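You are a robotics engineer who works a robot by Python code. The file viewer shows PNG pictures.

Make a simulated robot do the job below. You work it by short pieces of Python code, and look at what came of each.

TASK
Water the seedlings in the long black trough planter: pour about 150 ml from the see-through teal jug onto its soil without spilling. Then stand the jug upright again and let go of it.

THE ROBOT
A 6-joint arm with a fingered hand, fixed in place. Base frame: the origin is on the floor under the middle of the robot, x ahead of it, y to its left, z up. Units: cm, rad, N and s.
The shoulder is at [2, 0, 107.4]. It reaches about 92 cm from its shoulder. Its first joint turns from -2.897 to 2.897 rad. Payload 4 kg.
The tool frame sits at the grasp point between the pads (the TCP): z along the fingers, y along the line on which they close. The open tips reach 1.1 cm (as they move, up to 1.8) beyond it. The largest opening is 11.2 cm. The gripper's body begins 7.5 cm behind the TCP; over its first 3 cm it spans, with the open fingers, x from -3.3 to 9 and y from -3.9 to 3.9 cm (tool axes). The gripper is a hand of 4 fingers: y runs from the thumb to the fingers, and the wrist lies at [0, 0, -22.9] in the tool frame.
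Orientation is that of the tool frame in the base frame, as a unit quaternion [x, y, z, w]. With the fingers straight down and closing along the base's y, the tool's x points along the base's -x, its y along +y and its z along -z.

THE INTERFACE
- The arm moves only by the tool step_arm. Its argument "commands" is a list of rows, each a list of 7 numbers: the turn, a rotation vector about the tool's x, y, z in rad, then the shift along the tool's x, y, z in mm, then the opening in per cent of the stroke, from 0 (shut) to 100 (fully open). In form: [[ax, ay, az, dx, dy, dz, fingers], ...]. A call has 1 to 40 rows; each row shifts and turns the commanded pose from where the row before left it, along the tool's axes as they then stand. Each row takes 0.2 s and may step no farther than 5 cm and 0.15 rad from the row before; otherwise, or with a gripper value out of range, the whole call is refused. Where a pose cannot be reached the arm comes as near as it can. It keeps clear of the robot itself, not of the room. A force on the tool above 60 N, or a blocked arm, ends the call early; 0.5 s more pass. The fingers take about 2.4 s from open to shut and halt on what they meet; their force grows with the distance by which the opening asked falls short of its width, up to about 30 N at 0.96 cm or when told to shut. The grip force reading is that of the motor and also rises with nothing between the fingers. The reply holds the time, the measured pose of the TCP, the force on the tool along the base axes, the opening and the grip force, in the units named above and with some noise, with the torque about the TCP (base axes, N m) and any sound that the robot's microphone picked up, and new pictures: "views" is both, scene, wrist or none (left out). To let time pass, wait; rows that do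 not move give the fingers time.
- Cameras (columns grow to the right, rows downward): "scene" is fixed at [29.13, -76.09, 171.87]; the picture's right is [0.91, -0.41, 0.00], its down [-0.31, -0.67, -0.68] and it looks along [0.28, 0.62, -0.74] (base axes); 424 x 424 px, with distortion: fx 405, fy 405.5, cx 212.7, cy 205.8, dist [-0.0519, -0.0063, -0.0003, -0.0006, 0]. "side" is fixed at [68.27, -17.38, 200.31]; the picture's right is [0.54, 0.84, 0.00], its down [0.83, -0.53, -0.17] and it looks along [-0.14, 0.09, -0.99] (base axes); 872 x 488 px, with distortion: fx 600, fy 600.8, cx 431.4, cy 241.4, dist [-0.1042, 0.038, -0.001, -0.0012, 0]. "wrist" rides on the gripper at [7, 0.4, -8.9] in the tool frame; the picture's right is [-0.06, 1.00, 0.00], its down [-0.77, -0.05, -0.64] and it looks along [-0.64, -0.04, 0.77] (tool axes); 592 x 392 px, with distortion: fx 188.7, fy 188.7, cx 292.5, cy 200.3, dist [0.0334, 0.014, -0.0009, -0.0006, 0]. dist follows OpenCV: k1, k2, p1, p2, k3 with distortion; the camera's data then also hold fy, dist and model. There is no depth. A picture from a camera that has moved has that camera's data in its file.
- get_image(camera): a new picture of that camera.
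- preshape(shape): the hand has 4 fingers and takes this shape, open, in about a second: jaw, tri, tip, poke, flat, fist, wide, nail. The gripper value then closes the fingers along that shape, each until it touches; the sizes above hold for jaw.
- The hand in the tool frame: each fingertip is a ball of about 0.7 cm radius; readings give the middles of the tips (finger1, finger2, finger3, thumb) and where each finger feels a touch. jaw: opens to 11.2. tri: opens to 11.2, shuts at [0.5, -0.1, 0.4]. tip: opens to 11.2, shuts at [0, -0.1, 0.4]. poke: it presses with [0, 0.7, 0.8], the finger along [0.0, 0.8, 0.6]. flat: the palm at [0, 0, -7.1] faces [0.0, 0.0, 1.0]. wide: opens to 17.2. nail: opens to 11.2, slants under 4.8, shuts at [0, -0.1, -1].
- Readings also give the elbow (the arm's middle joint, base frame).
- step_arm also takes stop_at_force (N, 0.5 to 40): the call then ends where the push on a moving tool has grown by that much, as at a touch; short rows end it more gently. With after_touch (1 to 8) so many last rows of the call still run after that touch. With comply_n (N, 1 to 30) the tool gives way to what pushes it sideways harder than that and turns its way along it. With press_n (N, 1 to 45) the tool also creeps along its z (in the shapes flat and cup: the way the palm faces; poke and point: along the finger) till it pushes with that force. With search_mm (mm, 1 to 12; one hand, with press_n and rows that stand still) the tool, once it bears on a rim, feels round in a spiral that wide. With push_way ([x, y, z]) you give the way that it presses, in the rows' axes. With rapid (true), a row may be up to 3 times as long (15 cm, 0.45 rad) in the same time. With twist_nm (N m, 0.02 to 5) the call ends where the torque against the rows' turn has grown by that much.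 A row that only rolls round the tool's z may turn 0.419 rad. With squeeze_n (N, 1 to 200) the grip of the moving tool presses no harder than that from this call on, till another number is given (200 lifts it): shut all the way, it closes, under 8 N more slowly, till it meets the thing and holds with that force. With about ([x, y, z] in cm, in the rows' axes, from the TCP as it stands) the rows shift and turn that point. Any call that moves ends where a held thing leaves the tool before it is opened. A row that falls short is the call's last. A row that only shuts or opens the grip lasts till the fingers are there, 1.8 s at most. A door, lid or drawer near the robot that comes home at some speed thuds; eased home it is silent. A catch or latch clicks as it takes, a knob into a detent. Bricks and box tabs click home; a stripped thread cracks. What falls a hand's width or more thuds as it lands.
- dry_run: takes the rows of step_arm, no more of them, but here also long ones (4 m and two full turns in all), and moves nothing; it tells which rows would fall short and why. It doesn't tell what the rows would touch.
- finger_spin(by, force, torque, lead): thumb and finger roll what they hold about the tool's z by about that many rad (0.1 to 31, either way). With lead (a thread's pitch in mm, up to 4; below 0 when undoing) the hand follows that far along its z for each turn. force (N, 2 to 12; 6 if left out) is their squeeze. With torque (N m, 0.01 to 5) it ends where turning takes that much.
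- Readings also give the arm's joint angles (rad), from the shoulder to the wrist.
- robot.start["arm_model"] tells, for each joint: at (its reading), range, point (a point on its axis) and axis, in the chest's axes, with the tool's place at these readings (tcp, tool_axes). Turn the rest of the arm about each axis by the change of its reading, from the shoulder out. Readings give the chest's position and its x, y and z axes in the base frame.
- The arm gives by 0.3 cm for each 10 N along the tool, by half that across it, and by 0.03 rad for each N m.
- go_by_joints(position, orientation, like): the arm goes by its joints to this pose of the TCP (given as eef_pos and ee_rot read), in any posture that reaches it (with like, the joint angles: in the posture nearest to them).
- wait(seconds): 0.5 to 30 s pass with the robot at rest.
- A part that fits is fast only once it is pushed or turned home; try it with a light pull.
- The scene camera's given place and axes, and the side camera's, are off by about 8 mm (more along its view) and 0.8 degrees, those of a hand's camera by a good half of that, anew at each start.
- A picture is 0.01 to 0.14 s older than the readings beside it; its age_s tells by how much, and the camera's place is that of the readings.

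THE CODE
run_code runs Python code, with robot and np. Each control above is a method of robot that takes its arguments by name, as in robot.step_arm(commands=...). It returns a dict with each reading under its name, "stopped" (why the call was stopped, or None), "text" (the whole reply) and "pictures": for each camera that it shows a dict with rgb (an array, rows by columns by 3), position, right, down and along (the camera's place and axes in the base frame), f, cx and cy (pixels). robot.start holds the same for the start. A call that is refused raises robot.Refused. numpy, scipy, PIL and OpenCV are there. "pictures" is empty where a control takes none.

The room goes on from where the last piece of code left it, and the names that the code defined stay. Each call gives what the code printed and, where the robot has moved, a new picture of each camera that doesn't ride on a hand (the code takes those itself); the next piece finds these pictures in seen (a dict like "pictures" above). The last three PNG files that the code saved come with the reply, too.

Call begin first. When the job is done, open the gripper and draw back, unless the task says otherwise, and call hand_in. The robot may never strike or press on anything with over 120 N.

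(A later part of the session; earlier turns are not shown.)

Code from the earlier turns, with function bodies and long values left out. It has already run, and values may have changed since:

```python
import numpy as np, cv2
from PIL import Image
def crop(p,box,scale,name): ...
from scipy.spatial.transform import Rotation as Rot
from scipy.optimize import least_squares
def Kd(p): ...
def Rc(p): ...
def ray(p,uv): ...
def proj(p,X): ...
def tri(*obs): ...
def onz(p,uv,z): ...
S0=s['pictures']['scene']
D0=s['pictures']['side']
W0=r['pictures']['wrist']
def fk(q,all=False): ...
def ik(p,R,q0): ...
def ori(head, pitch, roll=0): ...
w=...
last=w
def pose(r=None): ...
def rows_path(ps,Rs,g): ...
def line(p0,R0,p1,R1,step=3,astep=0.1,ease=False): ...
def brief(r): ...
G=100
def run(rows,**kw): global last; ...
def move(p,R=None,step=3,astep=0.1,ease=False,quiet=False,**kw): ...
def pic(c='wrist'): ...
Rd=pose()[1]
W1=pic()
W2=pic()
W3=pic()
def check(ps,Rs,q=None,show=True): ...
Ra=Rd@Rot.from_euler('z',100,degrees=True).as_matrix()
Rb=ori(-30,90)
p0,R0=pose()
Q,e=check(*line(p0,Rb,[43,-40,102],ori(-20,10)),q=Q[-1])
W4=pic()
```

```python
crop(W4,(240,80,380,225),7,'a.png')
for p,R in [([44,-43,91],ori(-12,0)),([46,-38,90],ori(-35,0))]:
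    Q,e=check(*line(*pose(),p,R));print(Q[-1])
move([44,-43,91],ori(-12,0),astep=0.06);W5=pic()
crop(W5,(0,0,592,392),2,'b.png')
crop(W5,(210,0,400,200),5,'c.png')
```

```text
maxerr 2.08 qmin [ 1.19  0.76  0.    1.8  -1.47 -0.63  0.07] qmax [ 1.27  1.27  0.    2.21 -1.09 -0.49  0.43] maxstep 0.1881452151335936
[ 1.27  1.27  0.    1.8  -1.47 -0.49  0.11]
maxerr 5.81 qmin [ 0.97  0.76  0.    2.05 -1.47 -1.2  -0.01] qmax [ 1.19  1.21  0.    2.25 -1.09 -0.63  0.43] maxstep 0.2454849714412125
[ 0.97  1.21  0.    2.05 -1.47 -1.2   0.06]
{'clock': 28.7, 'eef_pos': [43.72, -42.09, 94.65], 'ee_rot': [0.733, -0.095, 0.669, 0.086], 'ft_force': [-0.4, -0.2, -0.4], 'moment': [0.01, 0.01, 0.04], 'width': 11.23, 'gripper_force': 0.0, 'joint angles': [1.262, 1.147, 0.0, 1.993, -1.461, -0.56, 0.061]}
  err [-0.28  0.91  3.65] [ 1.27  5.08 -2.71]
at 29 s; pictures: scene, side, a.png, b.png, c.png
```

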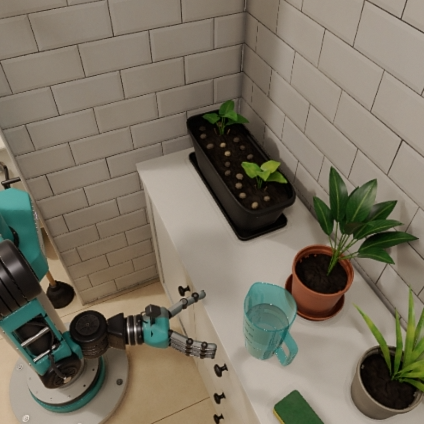

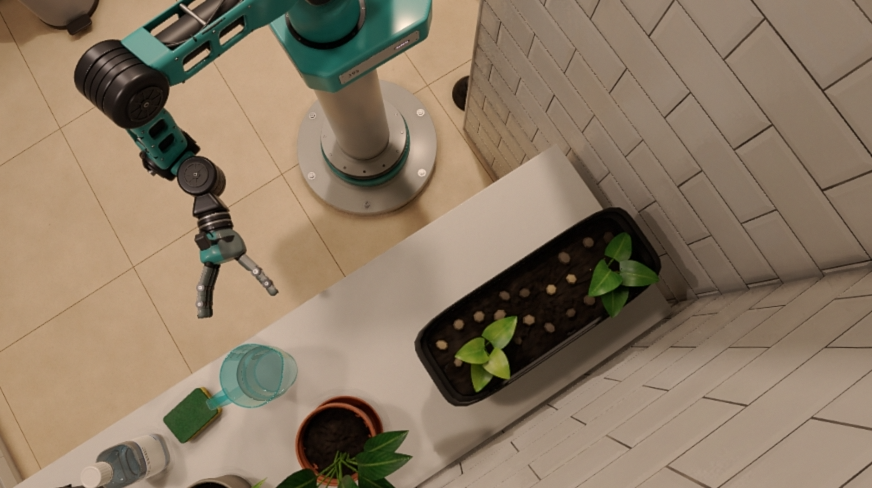

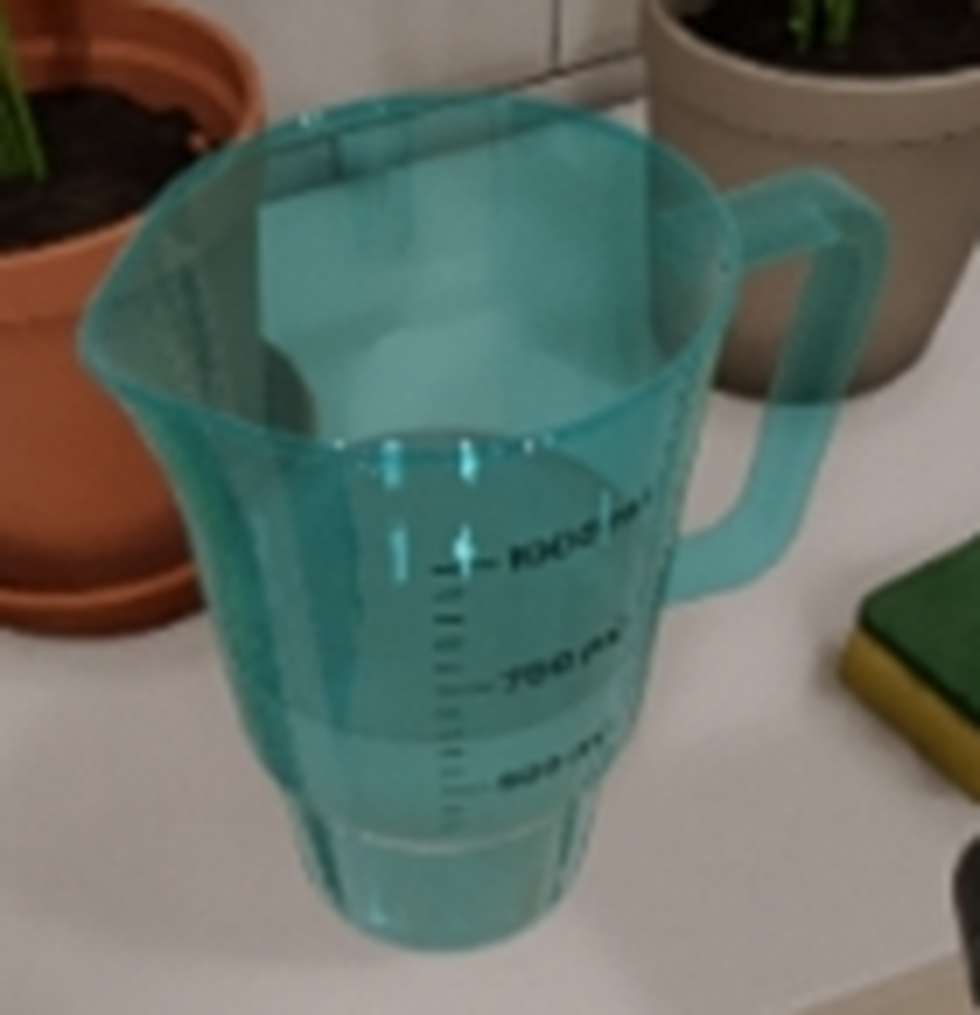

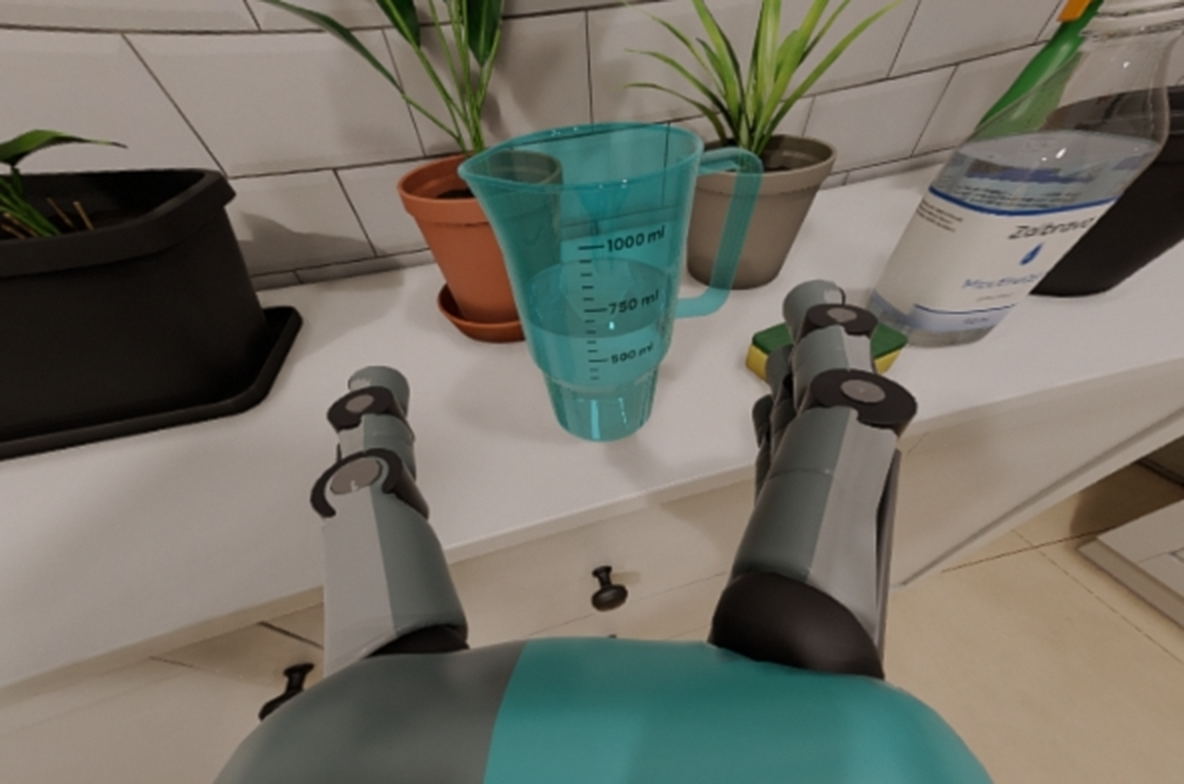

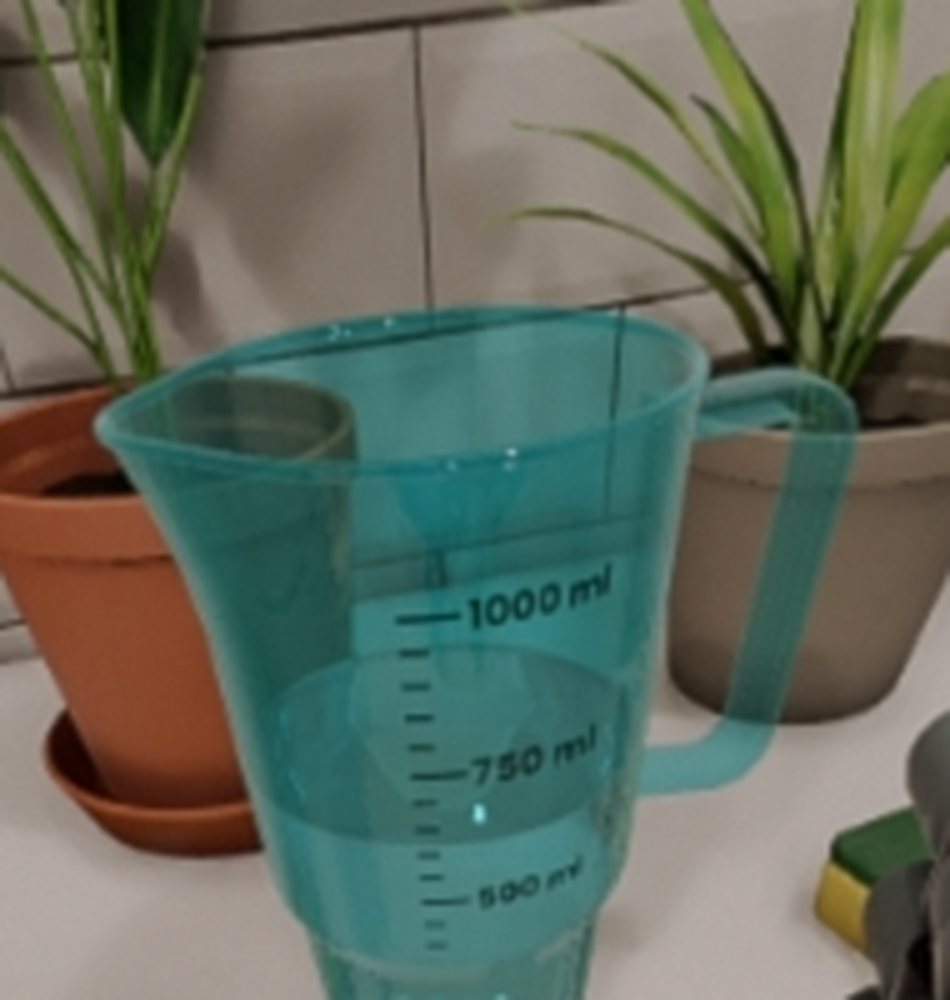

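```python
def cv_(d,sc,off=(0,0)): return {k:((np.array(v)+.5)/sc-.5+off) for k,v in d.items()}
OB={}
OB['W1']=cv_(dict(P1=(444,346),P2=(482,332),P3=(520,337),P4=(553,350),P5=(575,328),P6=(608,340),P7=(650,354),P8=(688,355),P9=(703,322),P10=(757,319),P11=(591,375),P12=(613,395),P13=(653,393),P14=(688,391),P15=(461,377),C=(898,10),K2=(207,62),K3=(434,55)),2)
OB['W1'].pop('K2');OB['W1'].pop('K3')
OB['W2']=cv_(dict(P1=(672,368),P2=(712,356),P3=(746,360),P15=(677,396),P8=(897,375),P9=(926,346),P10=(981,342),C=(1173,49),K1=(255,131),K2=(449,123),K3=(644,105)),2)
OB['W3']=cv_(dict(P2=(958,412),P3=(983,424),P5=(1031,406),P6=(1059,414),P7=(1096,428),P8=(1144,429),K1=(401,168),K2=(602,154),K3=(817,131),SP=(660,362)),2)
OB['W0']=cv_(dict(P1=(495,429),P2=(525,420),P3=(553,423),P4=(577,431),P5=(595,417),P6=(619,425),P7=(650,434),P8=(680,434),P9=(690,414),P10=(730,412),K1=(145,216),K2=(319,212),K3=(486,202),C=(818,210)),2)
OB['D0']=cv_(dict(P1=(166,619),P2=(234,539),P3=(315,506),P4=(399,499),P5=(418,422),P6=(498,410),P7=(604,398),P8=(685,354),P9=(657,270),P10=(753,209),P11=(516,519),P12=(598,550),P13=(683,490),P14=(757,440),P15=(232,690)),4,(400,190))
OB['D0'].update(cv_(dict(SP=(812,275)),8,(180,320)));OB['D0']['C']=np.array([556,144.])
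OB['S0']=cv_(dict(P1=(510,690),P2=(436,633),P3=(413,573),P4=(416,518),P5=(346,496),P6=(345,445),P7=(346,381),P8=(317,329),P9=(239,337),P10=(199,276),P12=(480,399),P13=(435,345),P14=(398,298),P15=(581,650)),6,(170,90))
OB['S0'].update(cv_(dict(SP=(292,258)),8,(220,250)));OB['S0'].update(C=np.array([137,165.]),K3=np.array([181,291.]),K2=np.array([217.5,370.5]))
OB['W4']=cv_(dict(SP=(80,345),M10=(432,571),M7=(436,690),M5=(440,791)),7,(240,80));OB['W4'].update(cv_(dict(K2=(617,540),P15=(171,273)),2))
OB['W5']=cv_(dict(SP=(97,428),M10=(396,620),M7=(411,777),M5=(423,903)),5,(210,0));OB['W5'].update(cv_(dict(K2=(609,596)),2))
CAM=dict(W0=W0,W1=W1,W2=W2,W3=W3,W4=W4,W5=W5,S0=S0,D0=D0)
def adj(p,x):
    R=Rc(p);q=dict(p);R2=Rot.from_rotvec(x[:3]).as_matrix()@R
    q['right'],q['down'],q['along']=R2;q['position']=np.array(p['position'])+R.T@x[3:6];return q
names=sorted({k for o in OB.values() for k in o})
X0=np.array([tri(*[(CAM[c],OB[c][n]) for c in OB if n in OB[c]])[0] for n in names])
def cams(x): return {c:adj(p,x[{'W':0,'S':6,'D':12}[c[0]]:][:6]) for c,p in CAM.items()}
def res(x):
    C=cams(x);X=dict(zip(names,x[18:].reshape(-1,3)));o=[]
    for c in OB:
        ks=list(OB[c]);o.append(((proj(C[c],np.array([X[k] for k in ks]))-np.array([OB[c][k] for k in ks]))/0.6).ravel())
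    o.append(x[:18]/np.r_[[.006]*3,[.35]*3,[.01]*3,[.6,.6,1],[.01]*3,[.6,.6,1]])
    return np.concatenate(o)
o=least_squares(res,np.r_[np.zeros(18),X0.ravel()],loss='soft_l1')
XC=o.x[:18];print(np.degrees(XC.reshape(3,6)[:,:3]),XC.reshape(3,6)[:,3:]);print('rms',np.sqrt(np.mean(o.fun**2))*.6,np.abs(o.fun).max()*.6)
PTS=dict(zip(names,o.x[18:].reshape(-1,3)))
for k,v in PTS.items():print(k,v)
CA=cams(o.x)
def fix(p,c): return adj(p,XC[{'wrist':0,'scene':6,'side':12}[c]:][:6])
crop(W5,(220,50,390,230),6,'a.png')
crop(W3,(225,110,345,220),8,'b.png')
```

```text
[[ 0.44  0.62 -0.05]
 [ 0.47 -0.23  0.34]
 [ 0.37 -0.03  0.04]] [[ 0.31 -0.02  0.11]
 [ 0.45  0.76 -0.49]
 [ 0.08  0.24  0.91]]
rms 1.4645628152684058 17.407210621736795
C [48.11 26.85 79.1 ]
K1 [ 46.81 -69.12  65.67]
K2 [ 46.82 -43.15  65.92]
K3 [ 46.79 -17.33  65.55]
M10 [ 51.92 -44.13  95.2 ]
M5 [ 52.28 -44.26  88.47]
M7 [ 52.14 -44.2   91.9 ]
P1 [ 69.7  -16.1   92.24]
P10 [68.76 16.42 92.1 ]
P11 [74.46 -0.64 92.3 ]
P12 [77.6   1.72 92.25]
P13 [77.5   6.4  92.29]
P14 [77.47 10.47 92.32]
P15 [ 73.85 -15.34  92.31]
P2 [ 68.26 -11.6   92.41]
P3 [68.98 -7.77 92.58]
P4 [70.88 -4.54 92.26]
P5 [68.49 -1.91 92.18]
P6 [70.04  1.41 92.13]
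P7 [72.18  5.82 92.09]
P8 [72.64 10.03 91.97]
P9 [68.66 11.07 92.22]
SP [ 56.68 -39.79  97.58]
at 29 s; pictures: a.png, b.png
```

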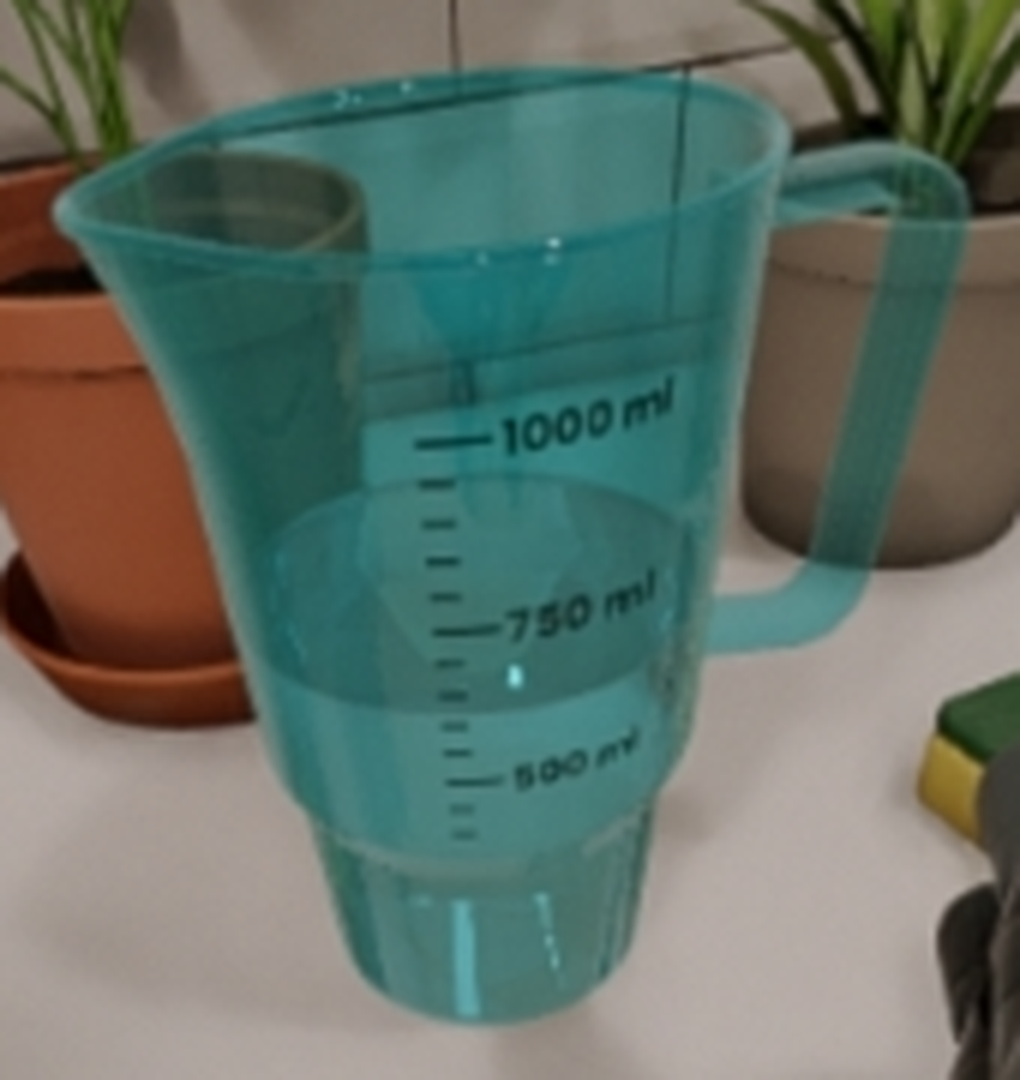

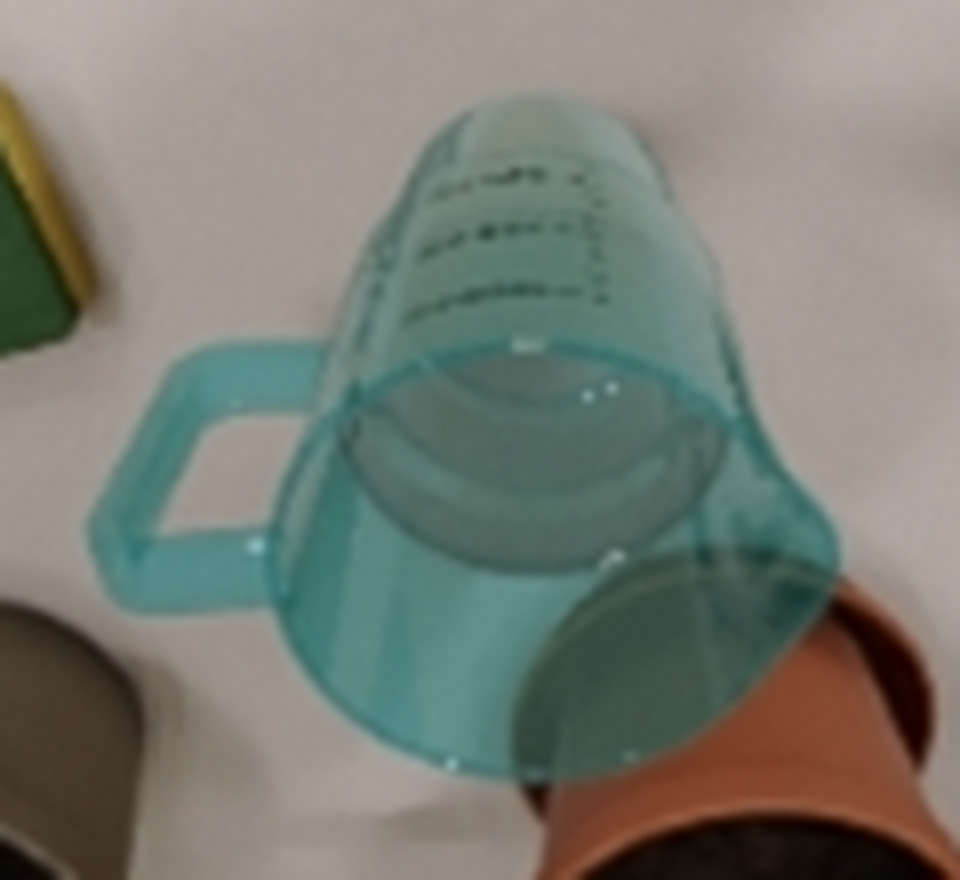

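```python
for c in OB:
    ks=list(OB[c]);e=proj(CA[c],np.array([PTS[k] for k in ks]))-np.array([OB[c][k] for k in ks])
    print(c,{k:v.round(1).tolist() for k,v in zip(ks,e) if np.abs(v).max()>1})
print(tri(*[(CA[c],OB[c]['SP']) for c in OB if 'SP' in OB[c]]))
print(o.status,o.nfev)
```

```text
W1 {}
W2 {}
W3 {'P2': [-17.4, -1.0], 'P3': [-10.1, -4.8]}
W0 {'C': [0.6, 1.2]}
D0 {}
S0 {'C': [-1.8, -0.6]}
W4 {'SP': [-0.4, 1.8]}
W5 {}
(array([ 56.66, -39.8 ,  97.66]), array([0.04, 0.1 , 0.06, 0.15, 0.12]))
2 27
at 29 s; pictures: none, as the robot has not moved
```

```python
OB['W3']['P1']=OB['W3'].pop('P2');OB['W3'].pop('P1');OB['W3'].pop('P3')
o=least_squares(res,o.x,loss='soft_l1');XC=o.x[:18];PTS=dict(zip(names,o.x[18:].reshape(-1,3)));CA=cams(o.x)
print('rms',np.sqrt(np.mean(o.fun**2))*.6,PTS['SP'],PTS['C'],PTS['M10'],PTS['M7'],PTS['M5'])
CR=dict(W5=(6,(220,50)),W3=(8,(225,110)),W4=(7,(240,80)),D0=(8,(180,320)),S0=(8,(220,250)))
def uvs(c,l): sc,off=CR[c];return [(np.array(v)+.5)/sc-.5+off for v in l]
rim=dict(W5=[(520,69),(650,77),(750,102),(786,135),(760,180),(680,222),(580,250),(480,264)],W3=[(530,345),(420,360),(340,405),(285,480),(272,560),(302,660),(380,738),(480,773),(580,776)],W4=[(450,94),(560,104),(660,152),(723,215),(736,270),(700,350),(620,410),(520,445),(420,452)],D0=[(570,192),(470,210),(382,280),(332,380),(322,460),(350,580),(420,655),(560,700),(650,686)],S0=[(194,440),(215,540),(290,620),(400,653),(520,635),(590,560),(613,470),(580,372),(500,302)])
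base=dict(W5=[(360,975),(400,1008),(480,1025),(560,1008),(610,975)],W4=[(335,910),(380,940),(445,950),(510,935),(560,900)],W3=[(470,110),(540,94),(610,112)],D0=[(940,400),(920,320),(880,275),(920,480)],S0=[(215,800),(270,860),(340,880),(400,860)])
wat=dict(W5=[(480,712),(380,705),(300,685),(580,700),(650,675),(500,472),(400,480),(600,485),(300,520)],W3=[(540,573),(440,550),(370,490),(640,555),(710,490)],D0=[(457,440),(490,310),(570,235),(490,550),(580,627),(680,645)],S0=[(380,427),(280,447),(480,467),(540,540)])
def fitc(d,x0):
    rs=[ray(CA[c],uv) for c in d for uv in uvs(c,d[c])]
    th=np.linspace(0,2*np.pi,720)
    def f(x):
        P=np.c_[x[0]+x[3]*np.cos(th),x[1]+x[3]*np.sin(th),np.full(720,x[2])]
        return [np.linalg.norm(np.cross(P-o_,v),axis=1).min() for o_,v in rs]
    o_=least_squares(f,x0);return o_.x,np.sqrt(np.mean(o_.fun**2))
print('rim',fitc(rim,[57,-46,98,5.2]));print('base',fitc(base,[57,-46,79,3.8]));print('water',fitc(wat,[57,-46,90,4.8]))
```

```text
rms 0.31738575709225564 [ 56.71 -39.79  97.57] [48.11 26.84 79.3 ] [ 51.9  -44.11  95.21] [ 52.11 -44.19  91.9 ] [ 52.25 -44.25  88.46]
rim (array([ 56.75, -46.06,  97.53,   5.29]), np.float64(0.10014121012442984))
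base (array([ 56.76, -46.02,  80.14,   4.1 ]), np.float64(0.09992100743234048))
water (array([ 56.83, -46.  ,  89.98,   4.85]), np.float64(0.07750154236080332))
at 29 s; pictures: none, as the robot has not moved
```

```python
JC=np.array([56.77,-46.03])
def prof(c,l):
    for uv in uvs(c,l):
        o_,v=ray(CA[c],uv);t=np.dot(JC-o_[:2],v[:2])/np.dot(v[:2],v[:2]);P=o_+t*v
        print('  r %.2f z %.2f'%(np.linalg.norm(P[:2]-JC),P[2]))
print('left');prof('W5',[(85,255),(130,335),(170,410),(200,490),(228,600),(255,710),(275,770),(295,800),(312,822),(330,890),(352,965)])
print('right');prof('W5',[(778,200),(755,320),(735,450),(712,600),(695,720),(682,765),(660,795),(650,860),(635,935)])
def onx(p,uv,x):
    o_,v=ray(p,uv);return o_+v*(x-o_[0])/v[0]
print('handle')
for uv in uvs('W5',[(800,150),(900,143),(965,200),(870,590),(820,640),(720,655),(720,598),(820,540),(885,230),(790,222)]):print(onx(CA['W5'],uv,56.77),onx(CA['W5'],uv,55.8))
print('trough rim at z 94.5')
for uv in [(60,610),(90,560),(220,860),(270,860),(840,68),(880,72),(1045,300),(1030,350),(450,295),(650,640)]:
    print(uv,onz(CA['D0'],(np.array(uv)+.5)/4-.5+(400,190),94.5))
# leaves
def T2(sd,sc): return tri((CA['D0'],(np.array(sd)+.5)/4-.5+(400,190)),(CA['S0'],(np.array(sc)+.5)/6-.5+(170,90)))
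print('leaf tips',T2((468,506),(431,436)),T2((438,755),(663,436)),T2((308,807),(703,556)),T2((220,667),(575,543)),T2((755,425),(398,185)),T2((905,172),(195,160)),T2((1035,355),(372,62)),T2((852,510),(472,195)))
print('rim pt', tri((CA['W5'],(109,85)),(CA['W4'],(110,101)),(CA['D0'],(458,404))))
crop(W1,(180,110,440,240),4.5,'a.png')
```

```text
left
  r 6.01 z 96.98
  r 5.65 z 95.72
  r 5.30 z 94.40
  r 5.11 z 92.89
  r 5.07 z 90.57
  r 5.04 z 87.85
  r 4.90 z 86.10
  r 4.60 z 85.05
  r 4.30 z 84.22
  r 4.20 z 81.81
  r 4.01 z 78.74
right
  r 5.28 z 96.81
  r 5.16 z 95.08
  r 5.10 z 92.87
  r 5.01 z 89.78
  r 4.94 z 86.77
  r 4.76 z 85.44
  r 4.32 z 84.41
  r 4.22 z 82.22
  r 3.99 z 79.33
handle
[ 56.77 -52.3   96.75] [ 55.8  -51.77  97.01]
[ 56.77 -54.21  96.58] [ 55.8  -53.59  96.85]
[ 56.77 -55.77  95.49] [ 55.8  -55.08  95.81]
[ 56.77 -55.71  87.58] [ 55.8  -55.02  88.26]
[ 56.77 -54.65  86.47] [ 55.8  -54.01  87.2 ]
[ 56.77 -52.04  86.67] [ 55.8  -51.52  87.4 ]
[ 56.77 -51.86  88.24] [ 55.8  -51.35  88.89]
[ 56.77 -54.14  89.18] [ 55.8  -53.53  89.79]
[ 56.77 -54.26  95.25] [ 55.8  -53.63  95.58]
[ 56.77 -52.31  95.68] [ 55.8  -51.78  95.99]
trough rim at z 94.5
(60, 610) [ 66.94 -19.77  94.5 ]
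(90, 560) [ 65.82 -17.52  94.5 ]
(220, 860) [ 79.59 -19.69  94.5 ]
(270, 860) [ 80.75 -17.89  94.5 ]
(840, 68) [65.62 22.81 94.5 ]
(880, 72) [66.76 24.26 94.5 ]
(1045, 300) [79.32 24.58 94.5 ]
(1030, 350) [80.77 22.67 94.5 ]
(450, 295) [64.61  2.09 94.5 ]
(650, 640) [81.9   1.08 94.5 ]
leaf tips (array([72.67, -2.43, 95.03]), array([0.08, 0.08])) (array([80.52, -9.67, 98.1 ]), array([0., 0.])) (array([ 79.58, -15.32,  95.92]), array([0.03, 0.03])) (array([ 72.52, -15.38,  99.57]), array([0.02, 0.02])) (array([ 76.13,   8.58, 101.08]), array([0.08, 0.08])) (array([71.12, 22.31, 95.1 ]), array([0.02, 0.02])) (array([80.55, 20.7 , 99.66]), array([0.11, 0.11])) (array([81.76, 11.06, 97.18]), array([0.04, 0.04]))
rim pt (array([ 79.98, -19.39,  94.06]), array([0.17, 0.1 , 0.27]))
at 29 s; pictures: a.png
```

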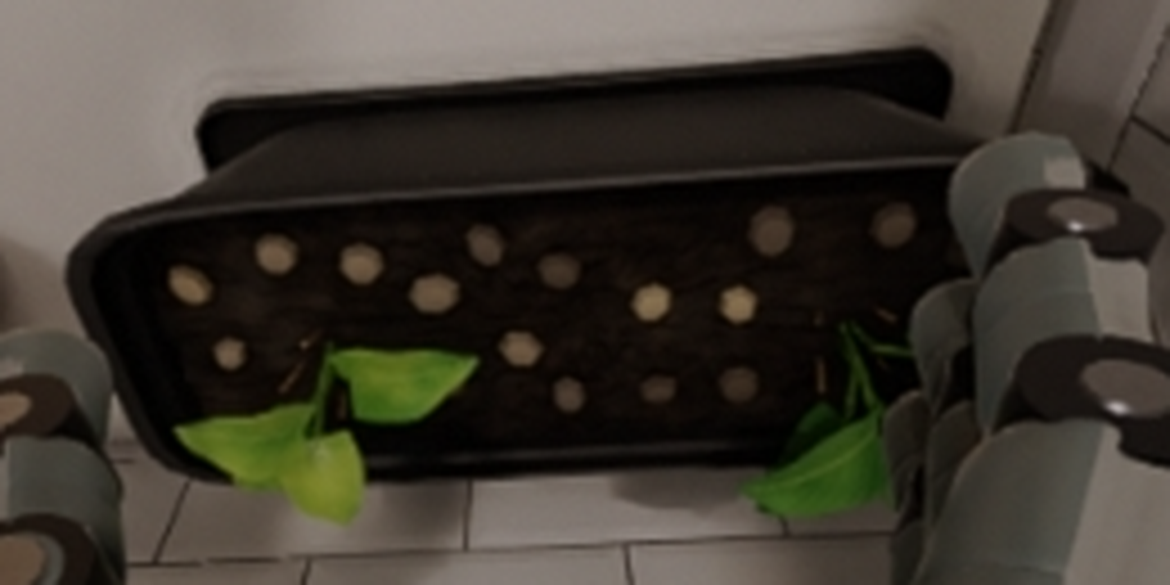

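```python
def safe_move(p,R=None,**kw):
    R=pose()[1] if R is None else R
    Q,e=check(*line(*pose(),p,R),show=False)
    if e>0.3: print('IK fails',e,Q[-1]);raise RuntimeError('ik')
    return move(p,R,**kw)
move([43,-40,102],ori(-20,15),astep=0.06)
safe_move([50,-30,125],ori(-30,0),astep=0.06)
def grip(g,n=3,**kw):
    global G,last
    G=g;last=robot.step_arm(commands=[[0,0,0,0,0,0,g]]*n,**kw);return last
def toolview(p,cname,sc=30):
    # rectified view on the tool's x=0 plane
    P,R=pose();c=fix(p,cname)
    ys,zs=np.meshgrid(np.arange(-11,11,1/sc),np.arange(4,-14,-1/sc))
    X=P+ys.reshape(-1,1)*R[:,1]+zs.reshape(-1,1)*R[:,2]
    uv=proj(c,X).reshape(*ys.shape,2).astype(np.float32)
    im=cv2.remap(p['rgb'],uv[...,0],uv[...,1],cv2.INTER_CUBIC)
    cv2.circle(im,(11*sc,4*sc),5*sc,(255,0,0),1);cv2.circle(im,(11*sc,4*sc),int(4.15*sc),(0,0,255),1)
    for t in last['fingertips']: cv2.circle(im,(int((11+t[1])*sc),int((4-t[2])*sc)),int(.7*sc),(255,255,0),1)
    return im
ims=[]
for g in(100,89,74):
    grip(g);print(last['width'],last['fingertips']);ims.append(toolview(pic('side'),'side'))
last=robot.preshape(shape='wide');print(last['width'],last['fingertips']);ims.append(toolview(pic('side'),'side'))
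for g in(72,58):
    grip(g);print(last['width'],last['fingertips']);ims.append(toolview(pic('side'),'side'))
Image.fromarray(np.vstack([np.hstack(ims[:3]),np.hstack(ims[3:])])).save('a.png')
```

```text
{'clock': 29.9, 'eef_pos': [42.98, -40.01, 102.12], 'ee_rot': [0.78, -0.138, 0.601, 0.105], 'ft_force': [1.0, -0.5, -0.2], 'moment': [0.0, 0.01, -0.02], 'width': 11.23, 'gripper_force': 0.0, 'joint angles': [1.196, 0.766, 0.0, 2.203, -1.105, -0.625, 0.428]}
  err [-0.02 -0.01  0.12] [ 0.04 -0.24  0.03]
{'clock': 32.3, 'eef_pos': [50.22, -30.26, 124.83], 'ee_rot': [0.684, -0.184, 0.682, 0.181], 'ft_force': [-0.4, 0.1, -0.1], 'moment': [-0.02, 0.01, 0.0], 'width': 11.23, 'gripper_force': 0.1, 'joint angles': [0.616, 0.19, 0.0, 2.218, -0.141, -0.829, 1.47]}
  err [ 0.22 -0.26 -0.17] [0.28 0.09 0.08]
11.23 [[1.95, 6.29, 0.53], [-0.06, 6.18, 0.5], [-1.93, 6.19, 0.5], [-0.01, -6.45, 0.33]]
9.77 [[1.89, 5.59, 0.43], [0.03, 5.68, 0.45], [-1.91, 5.63, 0.37], [-0.04, -5.69, 0.29]]
8.31 [[1.92, 4.77, 0.4], [0.01, 4.79, 0.55], [-1.83, 4.82, 0.46], [-0.03, -4.96, 0.45]]
17.01 [[1.88, 9.23, -1.67], [0.01, 9.29, -1.67], [-1.93, 9.22, -1.63], [-0.05, -9.07, -1.77]]
12.75 [[1.9, 6.77, 0.07], [0.01, 6.86, 0.11], [-1.92, 6.8, 0.16], [-0.06, -6.95, 0.0]]
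9.85 [[1.87, 5.6, 0.36], [-0.05, 5.55, 0.44], [-1.91, 5.62, 0.42], [-0.06, -5.69, 0.32]]
at 42 s; pictures: scene, side, a.png
```

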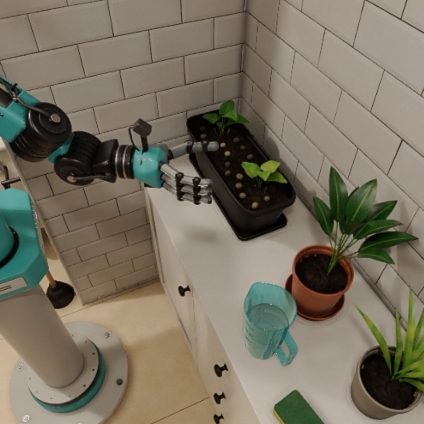

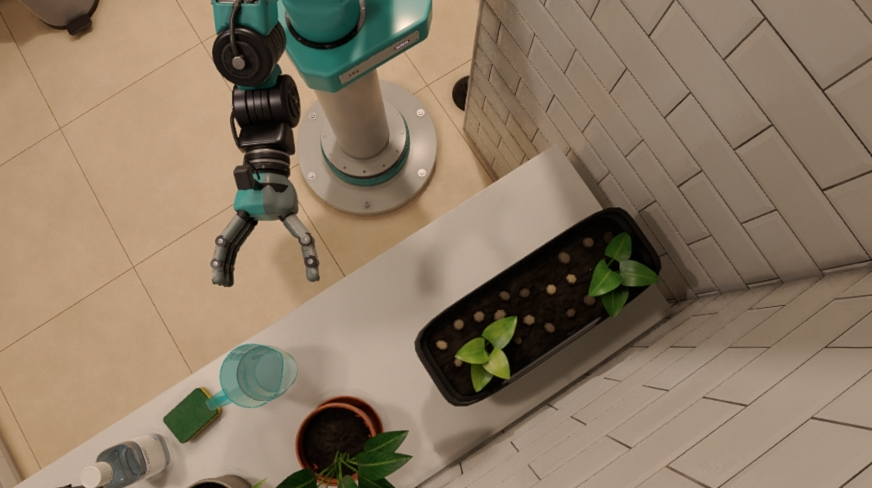

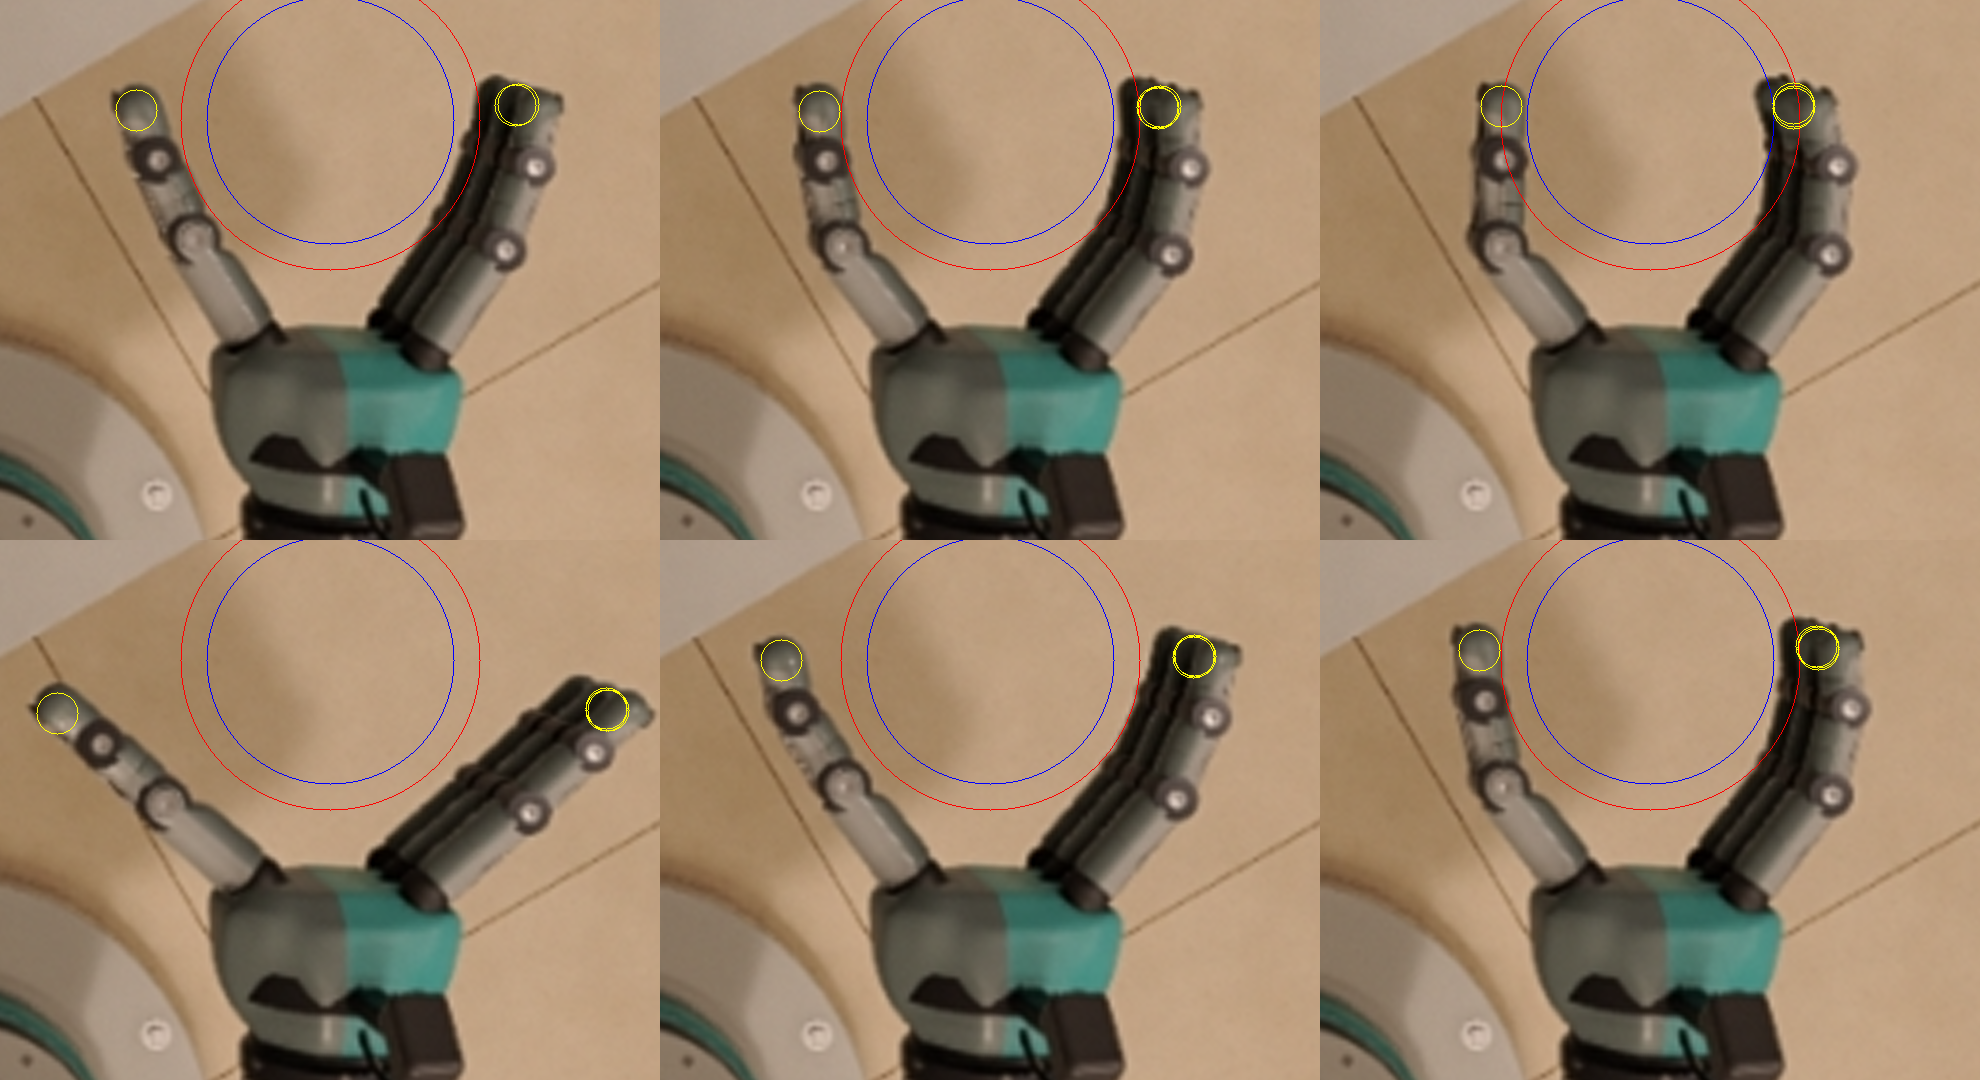

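```python
Z0=79.5;HR=97.55-Z0
# inner profile & retention
def rin(h): return np.interp(h,[0.3,4.8,5.6,6.5,10.5,14,HR],[3.85,4.12,4.45,4.72,4.85,4.95,5.1])
def spout(h,a): return 1.0*np.clip((h-13.2)/(HR-13.2),0,1)**1.6*np.exp(-(a/0.42)**2)
gx,gy,gz=np.meshgrid(np.arange(-6.5,6.5,.1)+.05,np.arange(-6.5,6.5,.1)+.05,np.arange(.3,HR,.1)+.05,indexing='ij')
rr=np.hypot(gx,gy);aa=np.arctan2(gy,gx)
m1=rr<rin(gz)+spout(gz,aa);VX,VZ=gx[m1],gz[m1]
for z in(88.46,90.1,91.9,95.21):print(z,(VZ<z-Z0).sum()*1e-3)
def keep(t,rl): t=np.radians(t);return ((VZ*np.cos(t)-VX*np.sin(t))<HR*np.cos(t)-rl*np.sin(t)).sum()*1e-3
for t in range(44,70,2):print(t,round(keep(t,6.1)),round(keep(t,5.1)))
qg=np.array([0.91,1.29,0,1.63,-1.07,-1.13,.54])
for hd in(-25,-30,-35):
  for pt in(0,5):
    R=ori(hd,pt);o_=[]
    for b in(0,3,6,9,12):
        q,e=ik(np.r_[JC,88.5]-b*R[:,2],R,qg);o_.append((b,round(q[4],2),round(e,1)))
    print(hd,pt,o_)
```

```text
88.46 508.228
90.1 625.2760000000001
91.9 759.944
95.21 1015.75
44 751 827
46 720 801
48 686 773
50 651 743
52 614 711
54 575 676
56 534 640
58 489 601
60 442 561
62 390 516
64 337 466
66 285 414
68 235 362
-25 0 [(0, np.float64(-1.13), np.float64(0.0)), (3, np.float64(-1.32), np.float64(0.0)), (6, np.float64(-1.47), np.float64(0.4)), (9, np.float64(-1.47), np.float64(2.3)), (12, np.float64(-1.47), np.float64(4.0))]
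-25 5 [(0, np.float64(-0.97), np.float64(0.0)), (3, np.float64(-1.14), np.float64(0.0)), (6, np.float64(-1.32), np.float64(0.0)), (9, np.float64(-1.47), np.float64(0.3)), (12, np.float64(-1.47), np.float64(1.9))]
-30 0 [(0, np.float64(-1.03), np.float64(0.0)), (3, np.float64(-1.29), np.float64(0.0)), (6, np.float64(-1.47), np.float64(0.7)), (9, np.float64(-1.47), np.float64(2.8)), (12, np.float64(-1.47), np.float64(4.7))]
-30 5 [(0, np.float64(-0.83), np.float64(0.0)), (3, np.float64(-1.05), np.float64(0.0)), (6, np.float64(-1.31), np.float64(0.0)), (9, np.float64(-1.47), np.float64(0.8)), (12, np.float64(-1.47), np.float64(2.6))]
-35 0 [(0, np.float64(-0.82), np.float64(0.0)), (3, np.float64(-1.21), np.float64(0.0)), (6, np.float64(-1.47), np.float64(0.9)), (9, np.float64(-1.47), np.float64(3.0)), (12, np.float64(-1.47), np.float64(5.1))]
-35 5 [(0, np.float64(-0.57), np.float64(0.0)), (3, np.float64(-0.84), np.float64(0.0)), (6, np.float64(-1.24), np.float64(0.0)), (9, np.float64(-1.47), np.float64(1.0)), (12, np.float64(-1.47), np.float64(3.0))]
at 42 s; pictures: none, as the robot has not moved
```

```python
def Rz(d): return Rot.from_euler('z',d,degrees=True).as_matrix()
def Ry(d): return Rot.from_euler('y',d,degrees=True).as_matrix()
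def rout(h): return np.interp(h,[0,4.8,5.6,6.5,10.5,14,HR],[4.0,4.3,4.62,4.9,5.03,5.13,5.3])
hh,an=np.meshgrid(np.linspace(0,HR,37),np.linspace(-np.pi,np.pi,49));ro=rout(hh)+spout(hh,an)
JUG=np.c_[(ro*np.cos(an)).ravel(),(ro*np.sin(an)).ravel(),hh.ravel()]
JUG=np.vstack([JUG,[[-9.4,y,z] for y in(-1,1) for z in np.linspace(7.5,17.2,8)]])
LIP=np.array([6.25,0,HR])
HS=[]
for x,sg in[(0,-1),(1.9,1),(0,1),(-1.9,1)]:
    for a,b in[((5.7,.4),(5.0,-4.2)),((5.0,-4.2),(2.3,-7.5))]:
        for t in np.linspace(0,1,5):HS.append([x,sg*(a[0]+(b[0]-a[0])*t),a[1]+(b[1]-a[1])*t,1.0])
for x in(-2.3,2.3):
    for y in(-3,3):
        for z in(-8,-11):HS.append([x,y,z,1.2])
HS+=[[7,0,-9,2.5],[0,0,-14,3.6],[0,0,-17,4],[0,0,-22.9,6.5]];HS=np.array(HS)
def sdbox(P,lo,hi):
    d=np.maximum(np.array(lo)-P,P-np.array(hi));return np.linalg.norm(np.maximum(d,0),axis=1)+np.minimum(d.max(1),0)
def sdcyl(P,c,r,zt):
    d=np.c_[np.hypot(P[:,0]-c[0],P[:,1]-c[1])-r,P[:,2]-zt];return np.linalg.norm(np.maximum(d,0),axis=1)+np.minimum(d.max(1),0)
def sd(P): return np.c_[sdbox(P,[64.6,-20,0],[82,24.6,94.3]),sdcyl(P,(76,-9.5),6.8,100),sdcyl(P,(76.5,15.5),7,101.5),sdbox(P,[48,-120,0],[90,28,79.5]),27-P[:,1]]
def setgrasp(hd,pt,zg,back=0):
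    global GP,GR
    R=ori(hd,pt);Rj=Rz(90);GR=Rj.T@R;GP=Rj.T@(np.array([0,0,zg-Z0])-back*R[:,2])
def jugpose(lip,psi,th): Rj=Rz(psi)@Ry(th);return np.array(lip,float)-Rj@LIP,Rj
def toolof(pj,Rj): return pj+Rj@GP,Rj@GR
def clear(pj,Rj):
    p,R=toolof(pj,Rj)
    return sd(JUG@Rj.T+pj).min(0),(sd(HS[:,:3]@R.T+p)-HS[:,3:]).min(0)
setgrasp(-30,5,88.5)
for psi in(30,40,50,60,70,90):
    q=np.array([0.1,0.9,0,1.8,0,-1.0,1.5])
    for th in(0,30,50,60):
        for z in np.arange(96,125,.5):
            pj,Rj=jugpose([72,1.5,z],psi,th);a,b=clear(pj,Rj)
            if min(a.min(),b.min())>1.5:break
        p,R=toolof(pj,Rj);q,e=ik(p,R,q)
        print(psi,th,z,q,round(e,1),'wrist',p-22.9*R[:,2],a.argmin(),round(a.min(),1),b.argmin(),round(b.min(),1))
```

```text
30 0 124.5 [-0.39  0.96  0.    1.09  1.47  0.22  2.13] 13.2 wrist [ 66.59  21.19 117.45] 1 6.6 4 -0.7
30 30 124.5 [-0.34  0.89  0.    1.19  1.47  0.    1.6 ] 15.6 wrist [ 62.93  19.08 115.81] 1 12.2 4 1.4
30 50 110.0 [-0.35  1.03  0.    1.34  1.47 -0.05  1.53] 16.5 wrist [ 60.31  17.56 101.52] 1 6.8 0 1.9
30 60 108.5 [-0.34  1.05  0.    1.3   1.47 -0.13  1.32] 16.6 wrist [ 59.06  16.84 100.51] 1 7.2 0 1.8
40 0 124.5 [-0.39  0.99  0.    1.03  1.47  0.15  2.06] 8.6 wrist [ 63.25  19.95 117.45] 1 6.5 4 0.6
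40 30 110.5 [-0.36  1.1   0.    1.28  1.47 -0.    1.91] 11.0 wrist [ 60.02  17.24 101.81] 0 1.8 0 2.3
40 50 107.0 [-0.34  1.11  0.    1.3   1.47 -0.15  1.59] 12.9 wrist [57.7  15.29 98.52] 1 3.6 0 1.6
40 60 104.5 [-0.32  1.15  0.    1.26  1.47 -0.22  1.41] 13.4 wrist [56.6  14.36 96.51] 1 3.2 1 1.6
50 0 120.0 [-0.41  1.08  0.    1.02  1.47  0.1   2.12] 3.6 wrist [ 60.18  18.15 112.95] 1 2.0 4 2.4
50 30 111.5 [-0.35  1.11  0.    1.27  1.47 -0.12  1.91] 7.2 wrist [ 57.47  14.92 102.81] 1 1.6 1 3.4
50 50 107.5 [-0.32  1.13  0.    1.3   1.47 -0.27  1.62] 9.4 wrist [55.52 12.6  99.02] 1 2.5 1 1.9
50 60 106.0 [-0.3   1.15  0.    1.28  1.47 -0.36  1.45] 10.1 wrist [54.6  11.49 98.01] 1 3.1 1 1.8
60 0 120.0 [-0.41  1.06  0.    1.11  1.43  0.01  2.17] 0.0 wrist [ 57.47  15.84 112.95] 1 2.0 4 4.7
60 30 115.5 [-0.34  1.05  0.    1.34  1.47 -0.25  1.93] 3.3 wrist [ 55.36  12.19 106.81] 1 1.7 1 7.3
60 50 108.0 [-0.29  1.14  0.    1.36  1.47 -0.42  1.71] 6.5 wrist [53.85  9.57 99.52] 1 1.8 1 2.0
60 60 106.5 [-0.27  1.14  0.    1.35  1.47 -0.51  1.56] 7.4 wrist [53.12  8.32 98.51] 1 2.5 1 1.9
70 0 120.0 [-0.38  0.95  0.    1.37  1.27 -0.15  2.29] 0.0 wrist [ 55.2   13.1  112.95] 1 2.0 4 7.4
70 30 116.0 [-0.32  1.04  0.    1.47  1.47 -0.42  2.06] 0.3 wrist [ 53.76   9.14 107.31] 1 1.6 1 7.7
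70 50 110.0 [-0.26  1.1   0.    1.47  1.47 -0.6   1.82] 3.8 wrist [ 52.72   6.29 101.52] 1 1.7 1 3.7
70 60 107.0 [-0.23  1.14  0.    1.44  1.47 -0.7   1.68] 5.2 wrist [52.23  4.94 99.01] 1 1.9 1 2.0
90 0 120.0 [-0.26  0.8   0.    1.66  0.94 -0.52  2.26] 0.0 wrist [ 52.24   6.66 112.95] 1 2.0 1 8.0
90 30 116.5 [-0.19  0.94  0.    1.66  1.2  -0.83  2.06] 0.0 wrist [ 52.24   2.44 107.81] 1 2.0 1 7.2
90 50 111.5 [-0.14  1.08  0.    1.6   1.45 -1.04  2.03] 0.0 wrist [ 52.24  -0.59 103.02] 1 1.6 1 4.2
90 60 109.0 [-0.11  1.12  0.    1.55  1.47 -1.14  1.89] 1.1 wrist [ 52.24  -2.03 101.01] 1 1.9 1 3.2
at 42 s; pictures: none, as the robot has not moved
```

```python
for g in[(0,7,92.1),(-10,7,92.1),(-22,7,88.5),(0,8,83.7),(-10,8,83.7)]:
    setgrasp(*g);R=ori(*g[:2]);print('GRASP',g,[(b,round(float(ik(np.r_[JC,g[2]]-b*R[:,2],R,qg)[0][4]),2),round(float(ik(np.r_[JC,g[2]]-b*R[:,2],R,qg)[1]),1)) for b in(0,3,6,9)])
    for psi in(40,50,60,75):
        q=np.array([0.1,0.9,0,1.8,0,-1.0,1.5])
        for th in(50,61):
            for z in np.arange(96,125,.5):
                pj,Rj=jugpose([72,3,z],psi,th);a,b=clear(pj,Rj)
                if min(a.min(),b.min())>1.5:break
            p,R=toolof(pj,Rj);q,e=ik(p,R,q)
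            print('  ',psi,th,z,q,round(e,1),a.argmin(),round(a.min(),1),b.argmin(),round(b.min(),1))
```

```text
GRASP (0, 7, 92.1) [(0, -1.19, 0.0), (3, -1.24, 0.0), (6, -1.29, 0.0), (9, -1.33, 0.0)]
   40 50 103.0 [-0.46  1.07  0.    1.44  1.42 -0.07  1.62] 0.0 0 1.7 1 4.0
   40 61 101.0 [-0.46  1.11  0.    1.39  1.45 -0.07  1.42] 0.0 1 1.7 0 3.5
   50 50 105.5 [-0.41  0.94  0.    1.64  1.3  -0.27  1.65] 0.0 1 1.5 1 3.8
   50 61 103.5 [-0.42  0.98  0.    1.6   1.33 -0.26  1.46] 0.0 1 1.8 1 3.3
   60 50 108.0 [-0.34  0.83  0.    1.77  1.15 -0.47  1.59] 0.0 1 1.7 1 5.0
   60 61 105.5 [-0.35  0.87  0.    1.74  1.19 -0.47  1.43] 0.0 1 1.8 1 3.6
   75 50 111.5 [-0.18  0.67  0.    1.86  0.74 -0.72  1.28] 0.0 1 1.8 1 7.8
   75 61 107.5 [-0.2   0.75  0.    1.86  0.84 -0.76  1.2 ] 0.0 1 1.6 1 4.7
GRASP (-10, 7, 92.1) [(0, -1.1, 0.0), (3, -1.17, 0.0), (6, -1.24, 0.0), (9, -1.3, 0.0)]
   40 50 103.0 [-0.44  1.13  0.    1.33  1.47 -0.07  1.59] 3.6 0 1.7 4 2.6
   40 61 101.0 [-0.44  1.15  0.    1.32  1.47 -0.1   1.41] 4.3 1 1.7 4 2.6
   50 50 105.5 [-0.43  1.07  0.    1.47  1.47 -0.23  1.67] 0.4 1 1.5 1 3.1
   50 61 103.5 [-0.42  1.09  0.    1.46  1.47 -0.26  1.49] 1.2 1 1.8 1 2.4
   60 50 108.0 [-0.38  0.96  0.    1.64  1.37 -0.42  1.71] 0.0 1 1.7 1 4.6
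   60 61 105.5 [-0.38  1.01  0.    1.63  1.41 -0.46  1.57] 0.0 1 1.8 1 3.2
   75 50 111.5 [-0.26  0.8   0.    1.79  1.09 -0.73  1.57] 0.0 1 1.8 1 7.7
   75 61 107.5 [-0.27  0.89  0.    1.78  1.2  -0.79  1.51] 0.0 1 1.6 1 4.6
GRASP (-22, 7, 88.5) [(0, -0.97, 0.0), (3, -1.11, 0.0), (6, -1.24, 0.0), (9, -1.38, 0.0)]
   40 50 103.0 [-0.39  1.15  0.    1.37  1.47 -0.07  1.69] 9.5 0 1.7 1 2.2
   40 61 101.0 [-0.38  1.16  0.    1.37  1.47 -0.14  1.5 ] 10.3 1 1.7 0 1.6
   50 50 107.0 [-0.37  1.09  0.    1.42  1.47 -0.22  1.68] 6.1 1 2.4 1 1.7
   50 61 105.5 [-0.36  1.09  0.    1.43  1.47 -0.29  1.5 ] 6.9 1 3.1 1 1.8
   60 50 108.0 [-0.34  1.08  0.    1.51  1.47 -0.39  1.77] 3.3 1 1.7 1 2.0
   60 61 106.0 [-0.32  1.08  0.    1.52  1.47 -0.47  1.6 ] 4.5 1 2.3 1 1.6
   75 50 111.5 [-0.26  1.01  0.    1.68  1.45 -0.71  1.9 ] 0.0 1 1.8 1 5.4
   75 61 107.5 [-0.24  1.06  0.    1.65  1.47 -0.79  1.76] 1.5 1 1.6 1 2.8
GRASP (0, 8, 83.7) [(0, -1.18, 0.0), (3, -1.23, 0.0), (6, -1.28, 0.0), (9, -1.32, 0.0)]
   40 50 105.5 [-0.43  1.03  0.    1.74  1.43 -0.12  1.88] 0.0 1 3.1 0 1.8
   40 61 102.5 [-0.43  1.05  0.    1.74  1.46 -0.12  1.72] 0.0 1 2.5 0 1.7
   50 50 105.5 [-0.35  0.99  0.    1.86  1.36 -0.37  1.92] 0.0 1 1.5 0 1.7
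   50 61 103.5 [-0.35  0.99  0.    1.87  1.38 -0.36  1.74] 0.0 1 1.8 0 2.0
   60 50 108.0 [-0.25  0.9   0.    1.94  1.23 -0.62  1.82] 0.0 1 1.7 1 1.8
   60 61 105.5 [-0.25  0.91  0.    1.94  1.26 -0.61  1.65] 0.0 1 1.8 1 2.2
   75 50 111.5 [-0.05  0.75  0.    1.95  0.7  -0.9   1.32] 0.0 1 1.8 1 2.0
   75 61 109.0 [-0.05  0.76  0.    1.94  0.76 -0.91  1.17] 0.0 1 2.8 1 1.7
GRASP (-10, 8, 83.7) [(0, -1.1, 0.0), (3, -1.18, 0.0), (6, -1.25, 0.0), (9, -1.32, 0.0)]
   40 50 105.5 [-0.41  1.08  0.    1.63  1.47 -0.07  1.85] 3.6 1 3.1 0 1.8
   40 61 103.0 [-0.4   1.06  0.    1.67  1.47 -0.1   1.68] 4.6 1 2.8 0 1.9
   50 50 105.5 [-0.36  1.09  0.    1.71  1.47 -0.28  1.93] 1.5 1 1.5 0 1.8
   50 61 103.5 [-0.35  1.06  0.    1.74  1.47 -0.31  1.74] 2.5 1 1.8 0 2.1
   60 50 110.5 [-0.29  0.97  0.    1.83  1.42 -0.52  1.91] 0.0 1 3.3 1 1.8
   60 61 107.5 [-0.28  0.99  0.    1.84  1.47 -0.56  1.78] 0.2 1 3.6 1 1.7
   75 50 111.5 [-0.14  0.9   0.    1.87  1.16 -0.88  1.74] 0.0 1 1.8 1 2.1
   75 61 109.0 [-0.13  0.92  0.    1.87  1.22 -0.93  1.62] 0.0 1 2.8 1 1.9
at 42 s; pictures: none, as the robot has not moved
```

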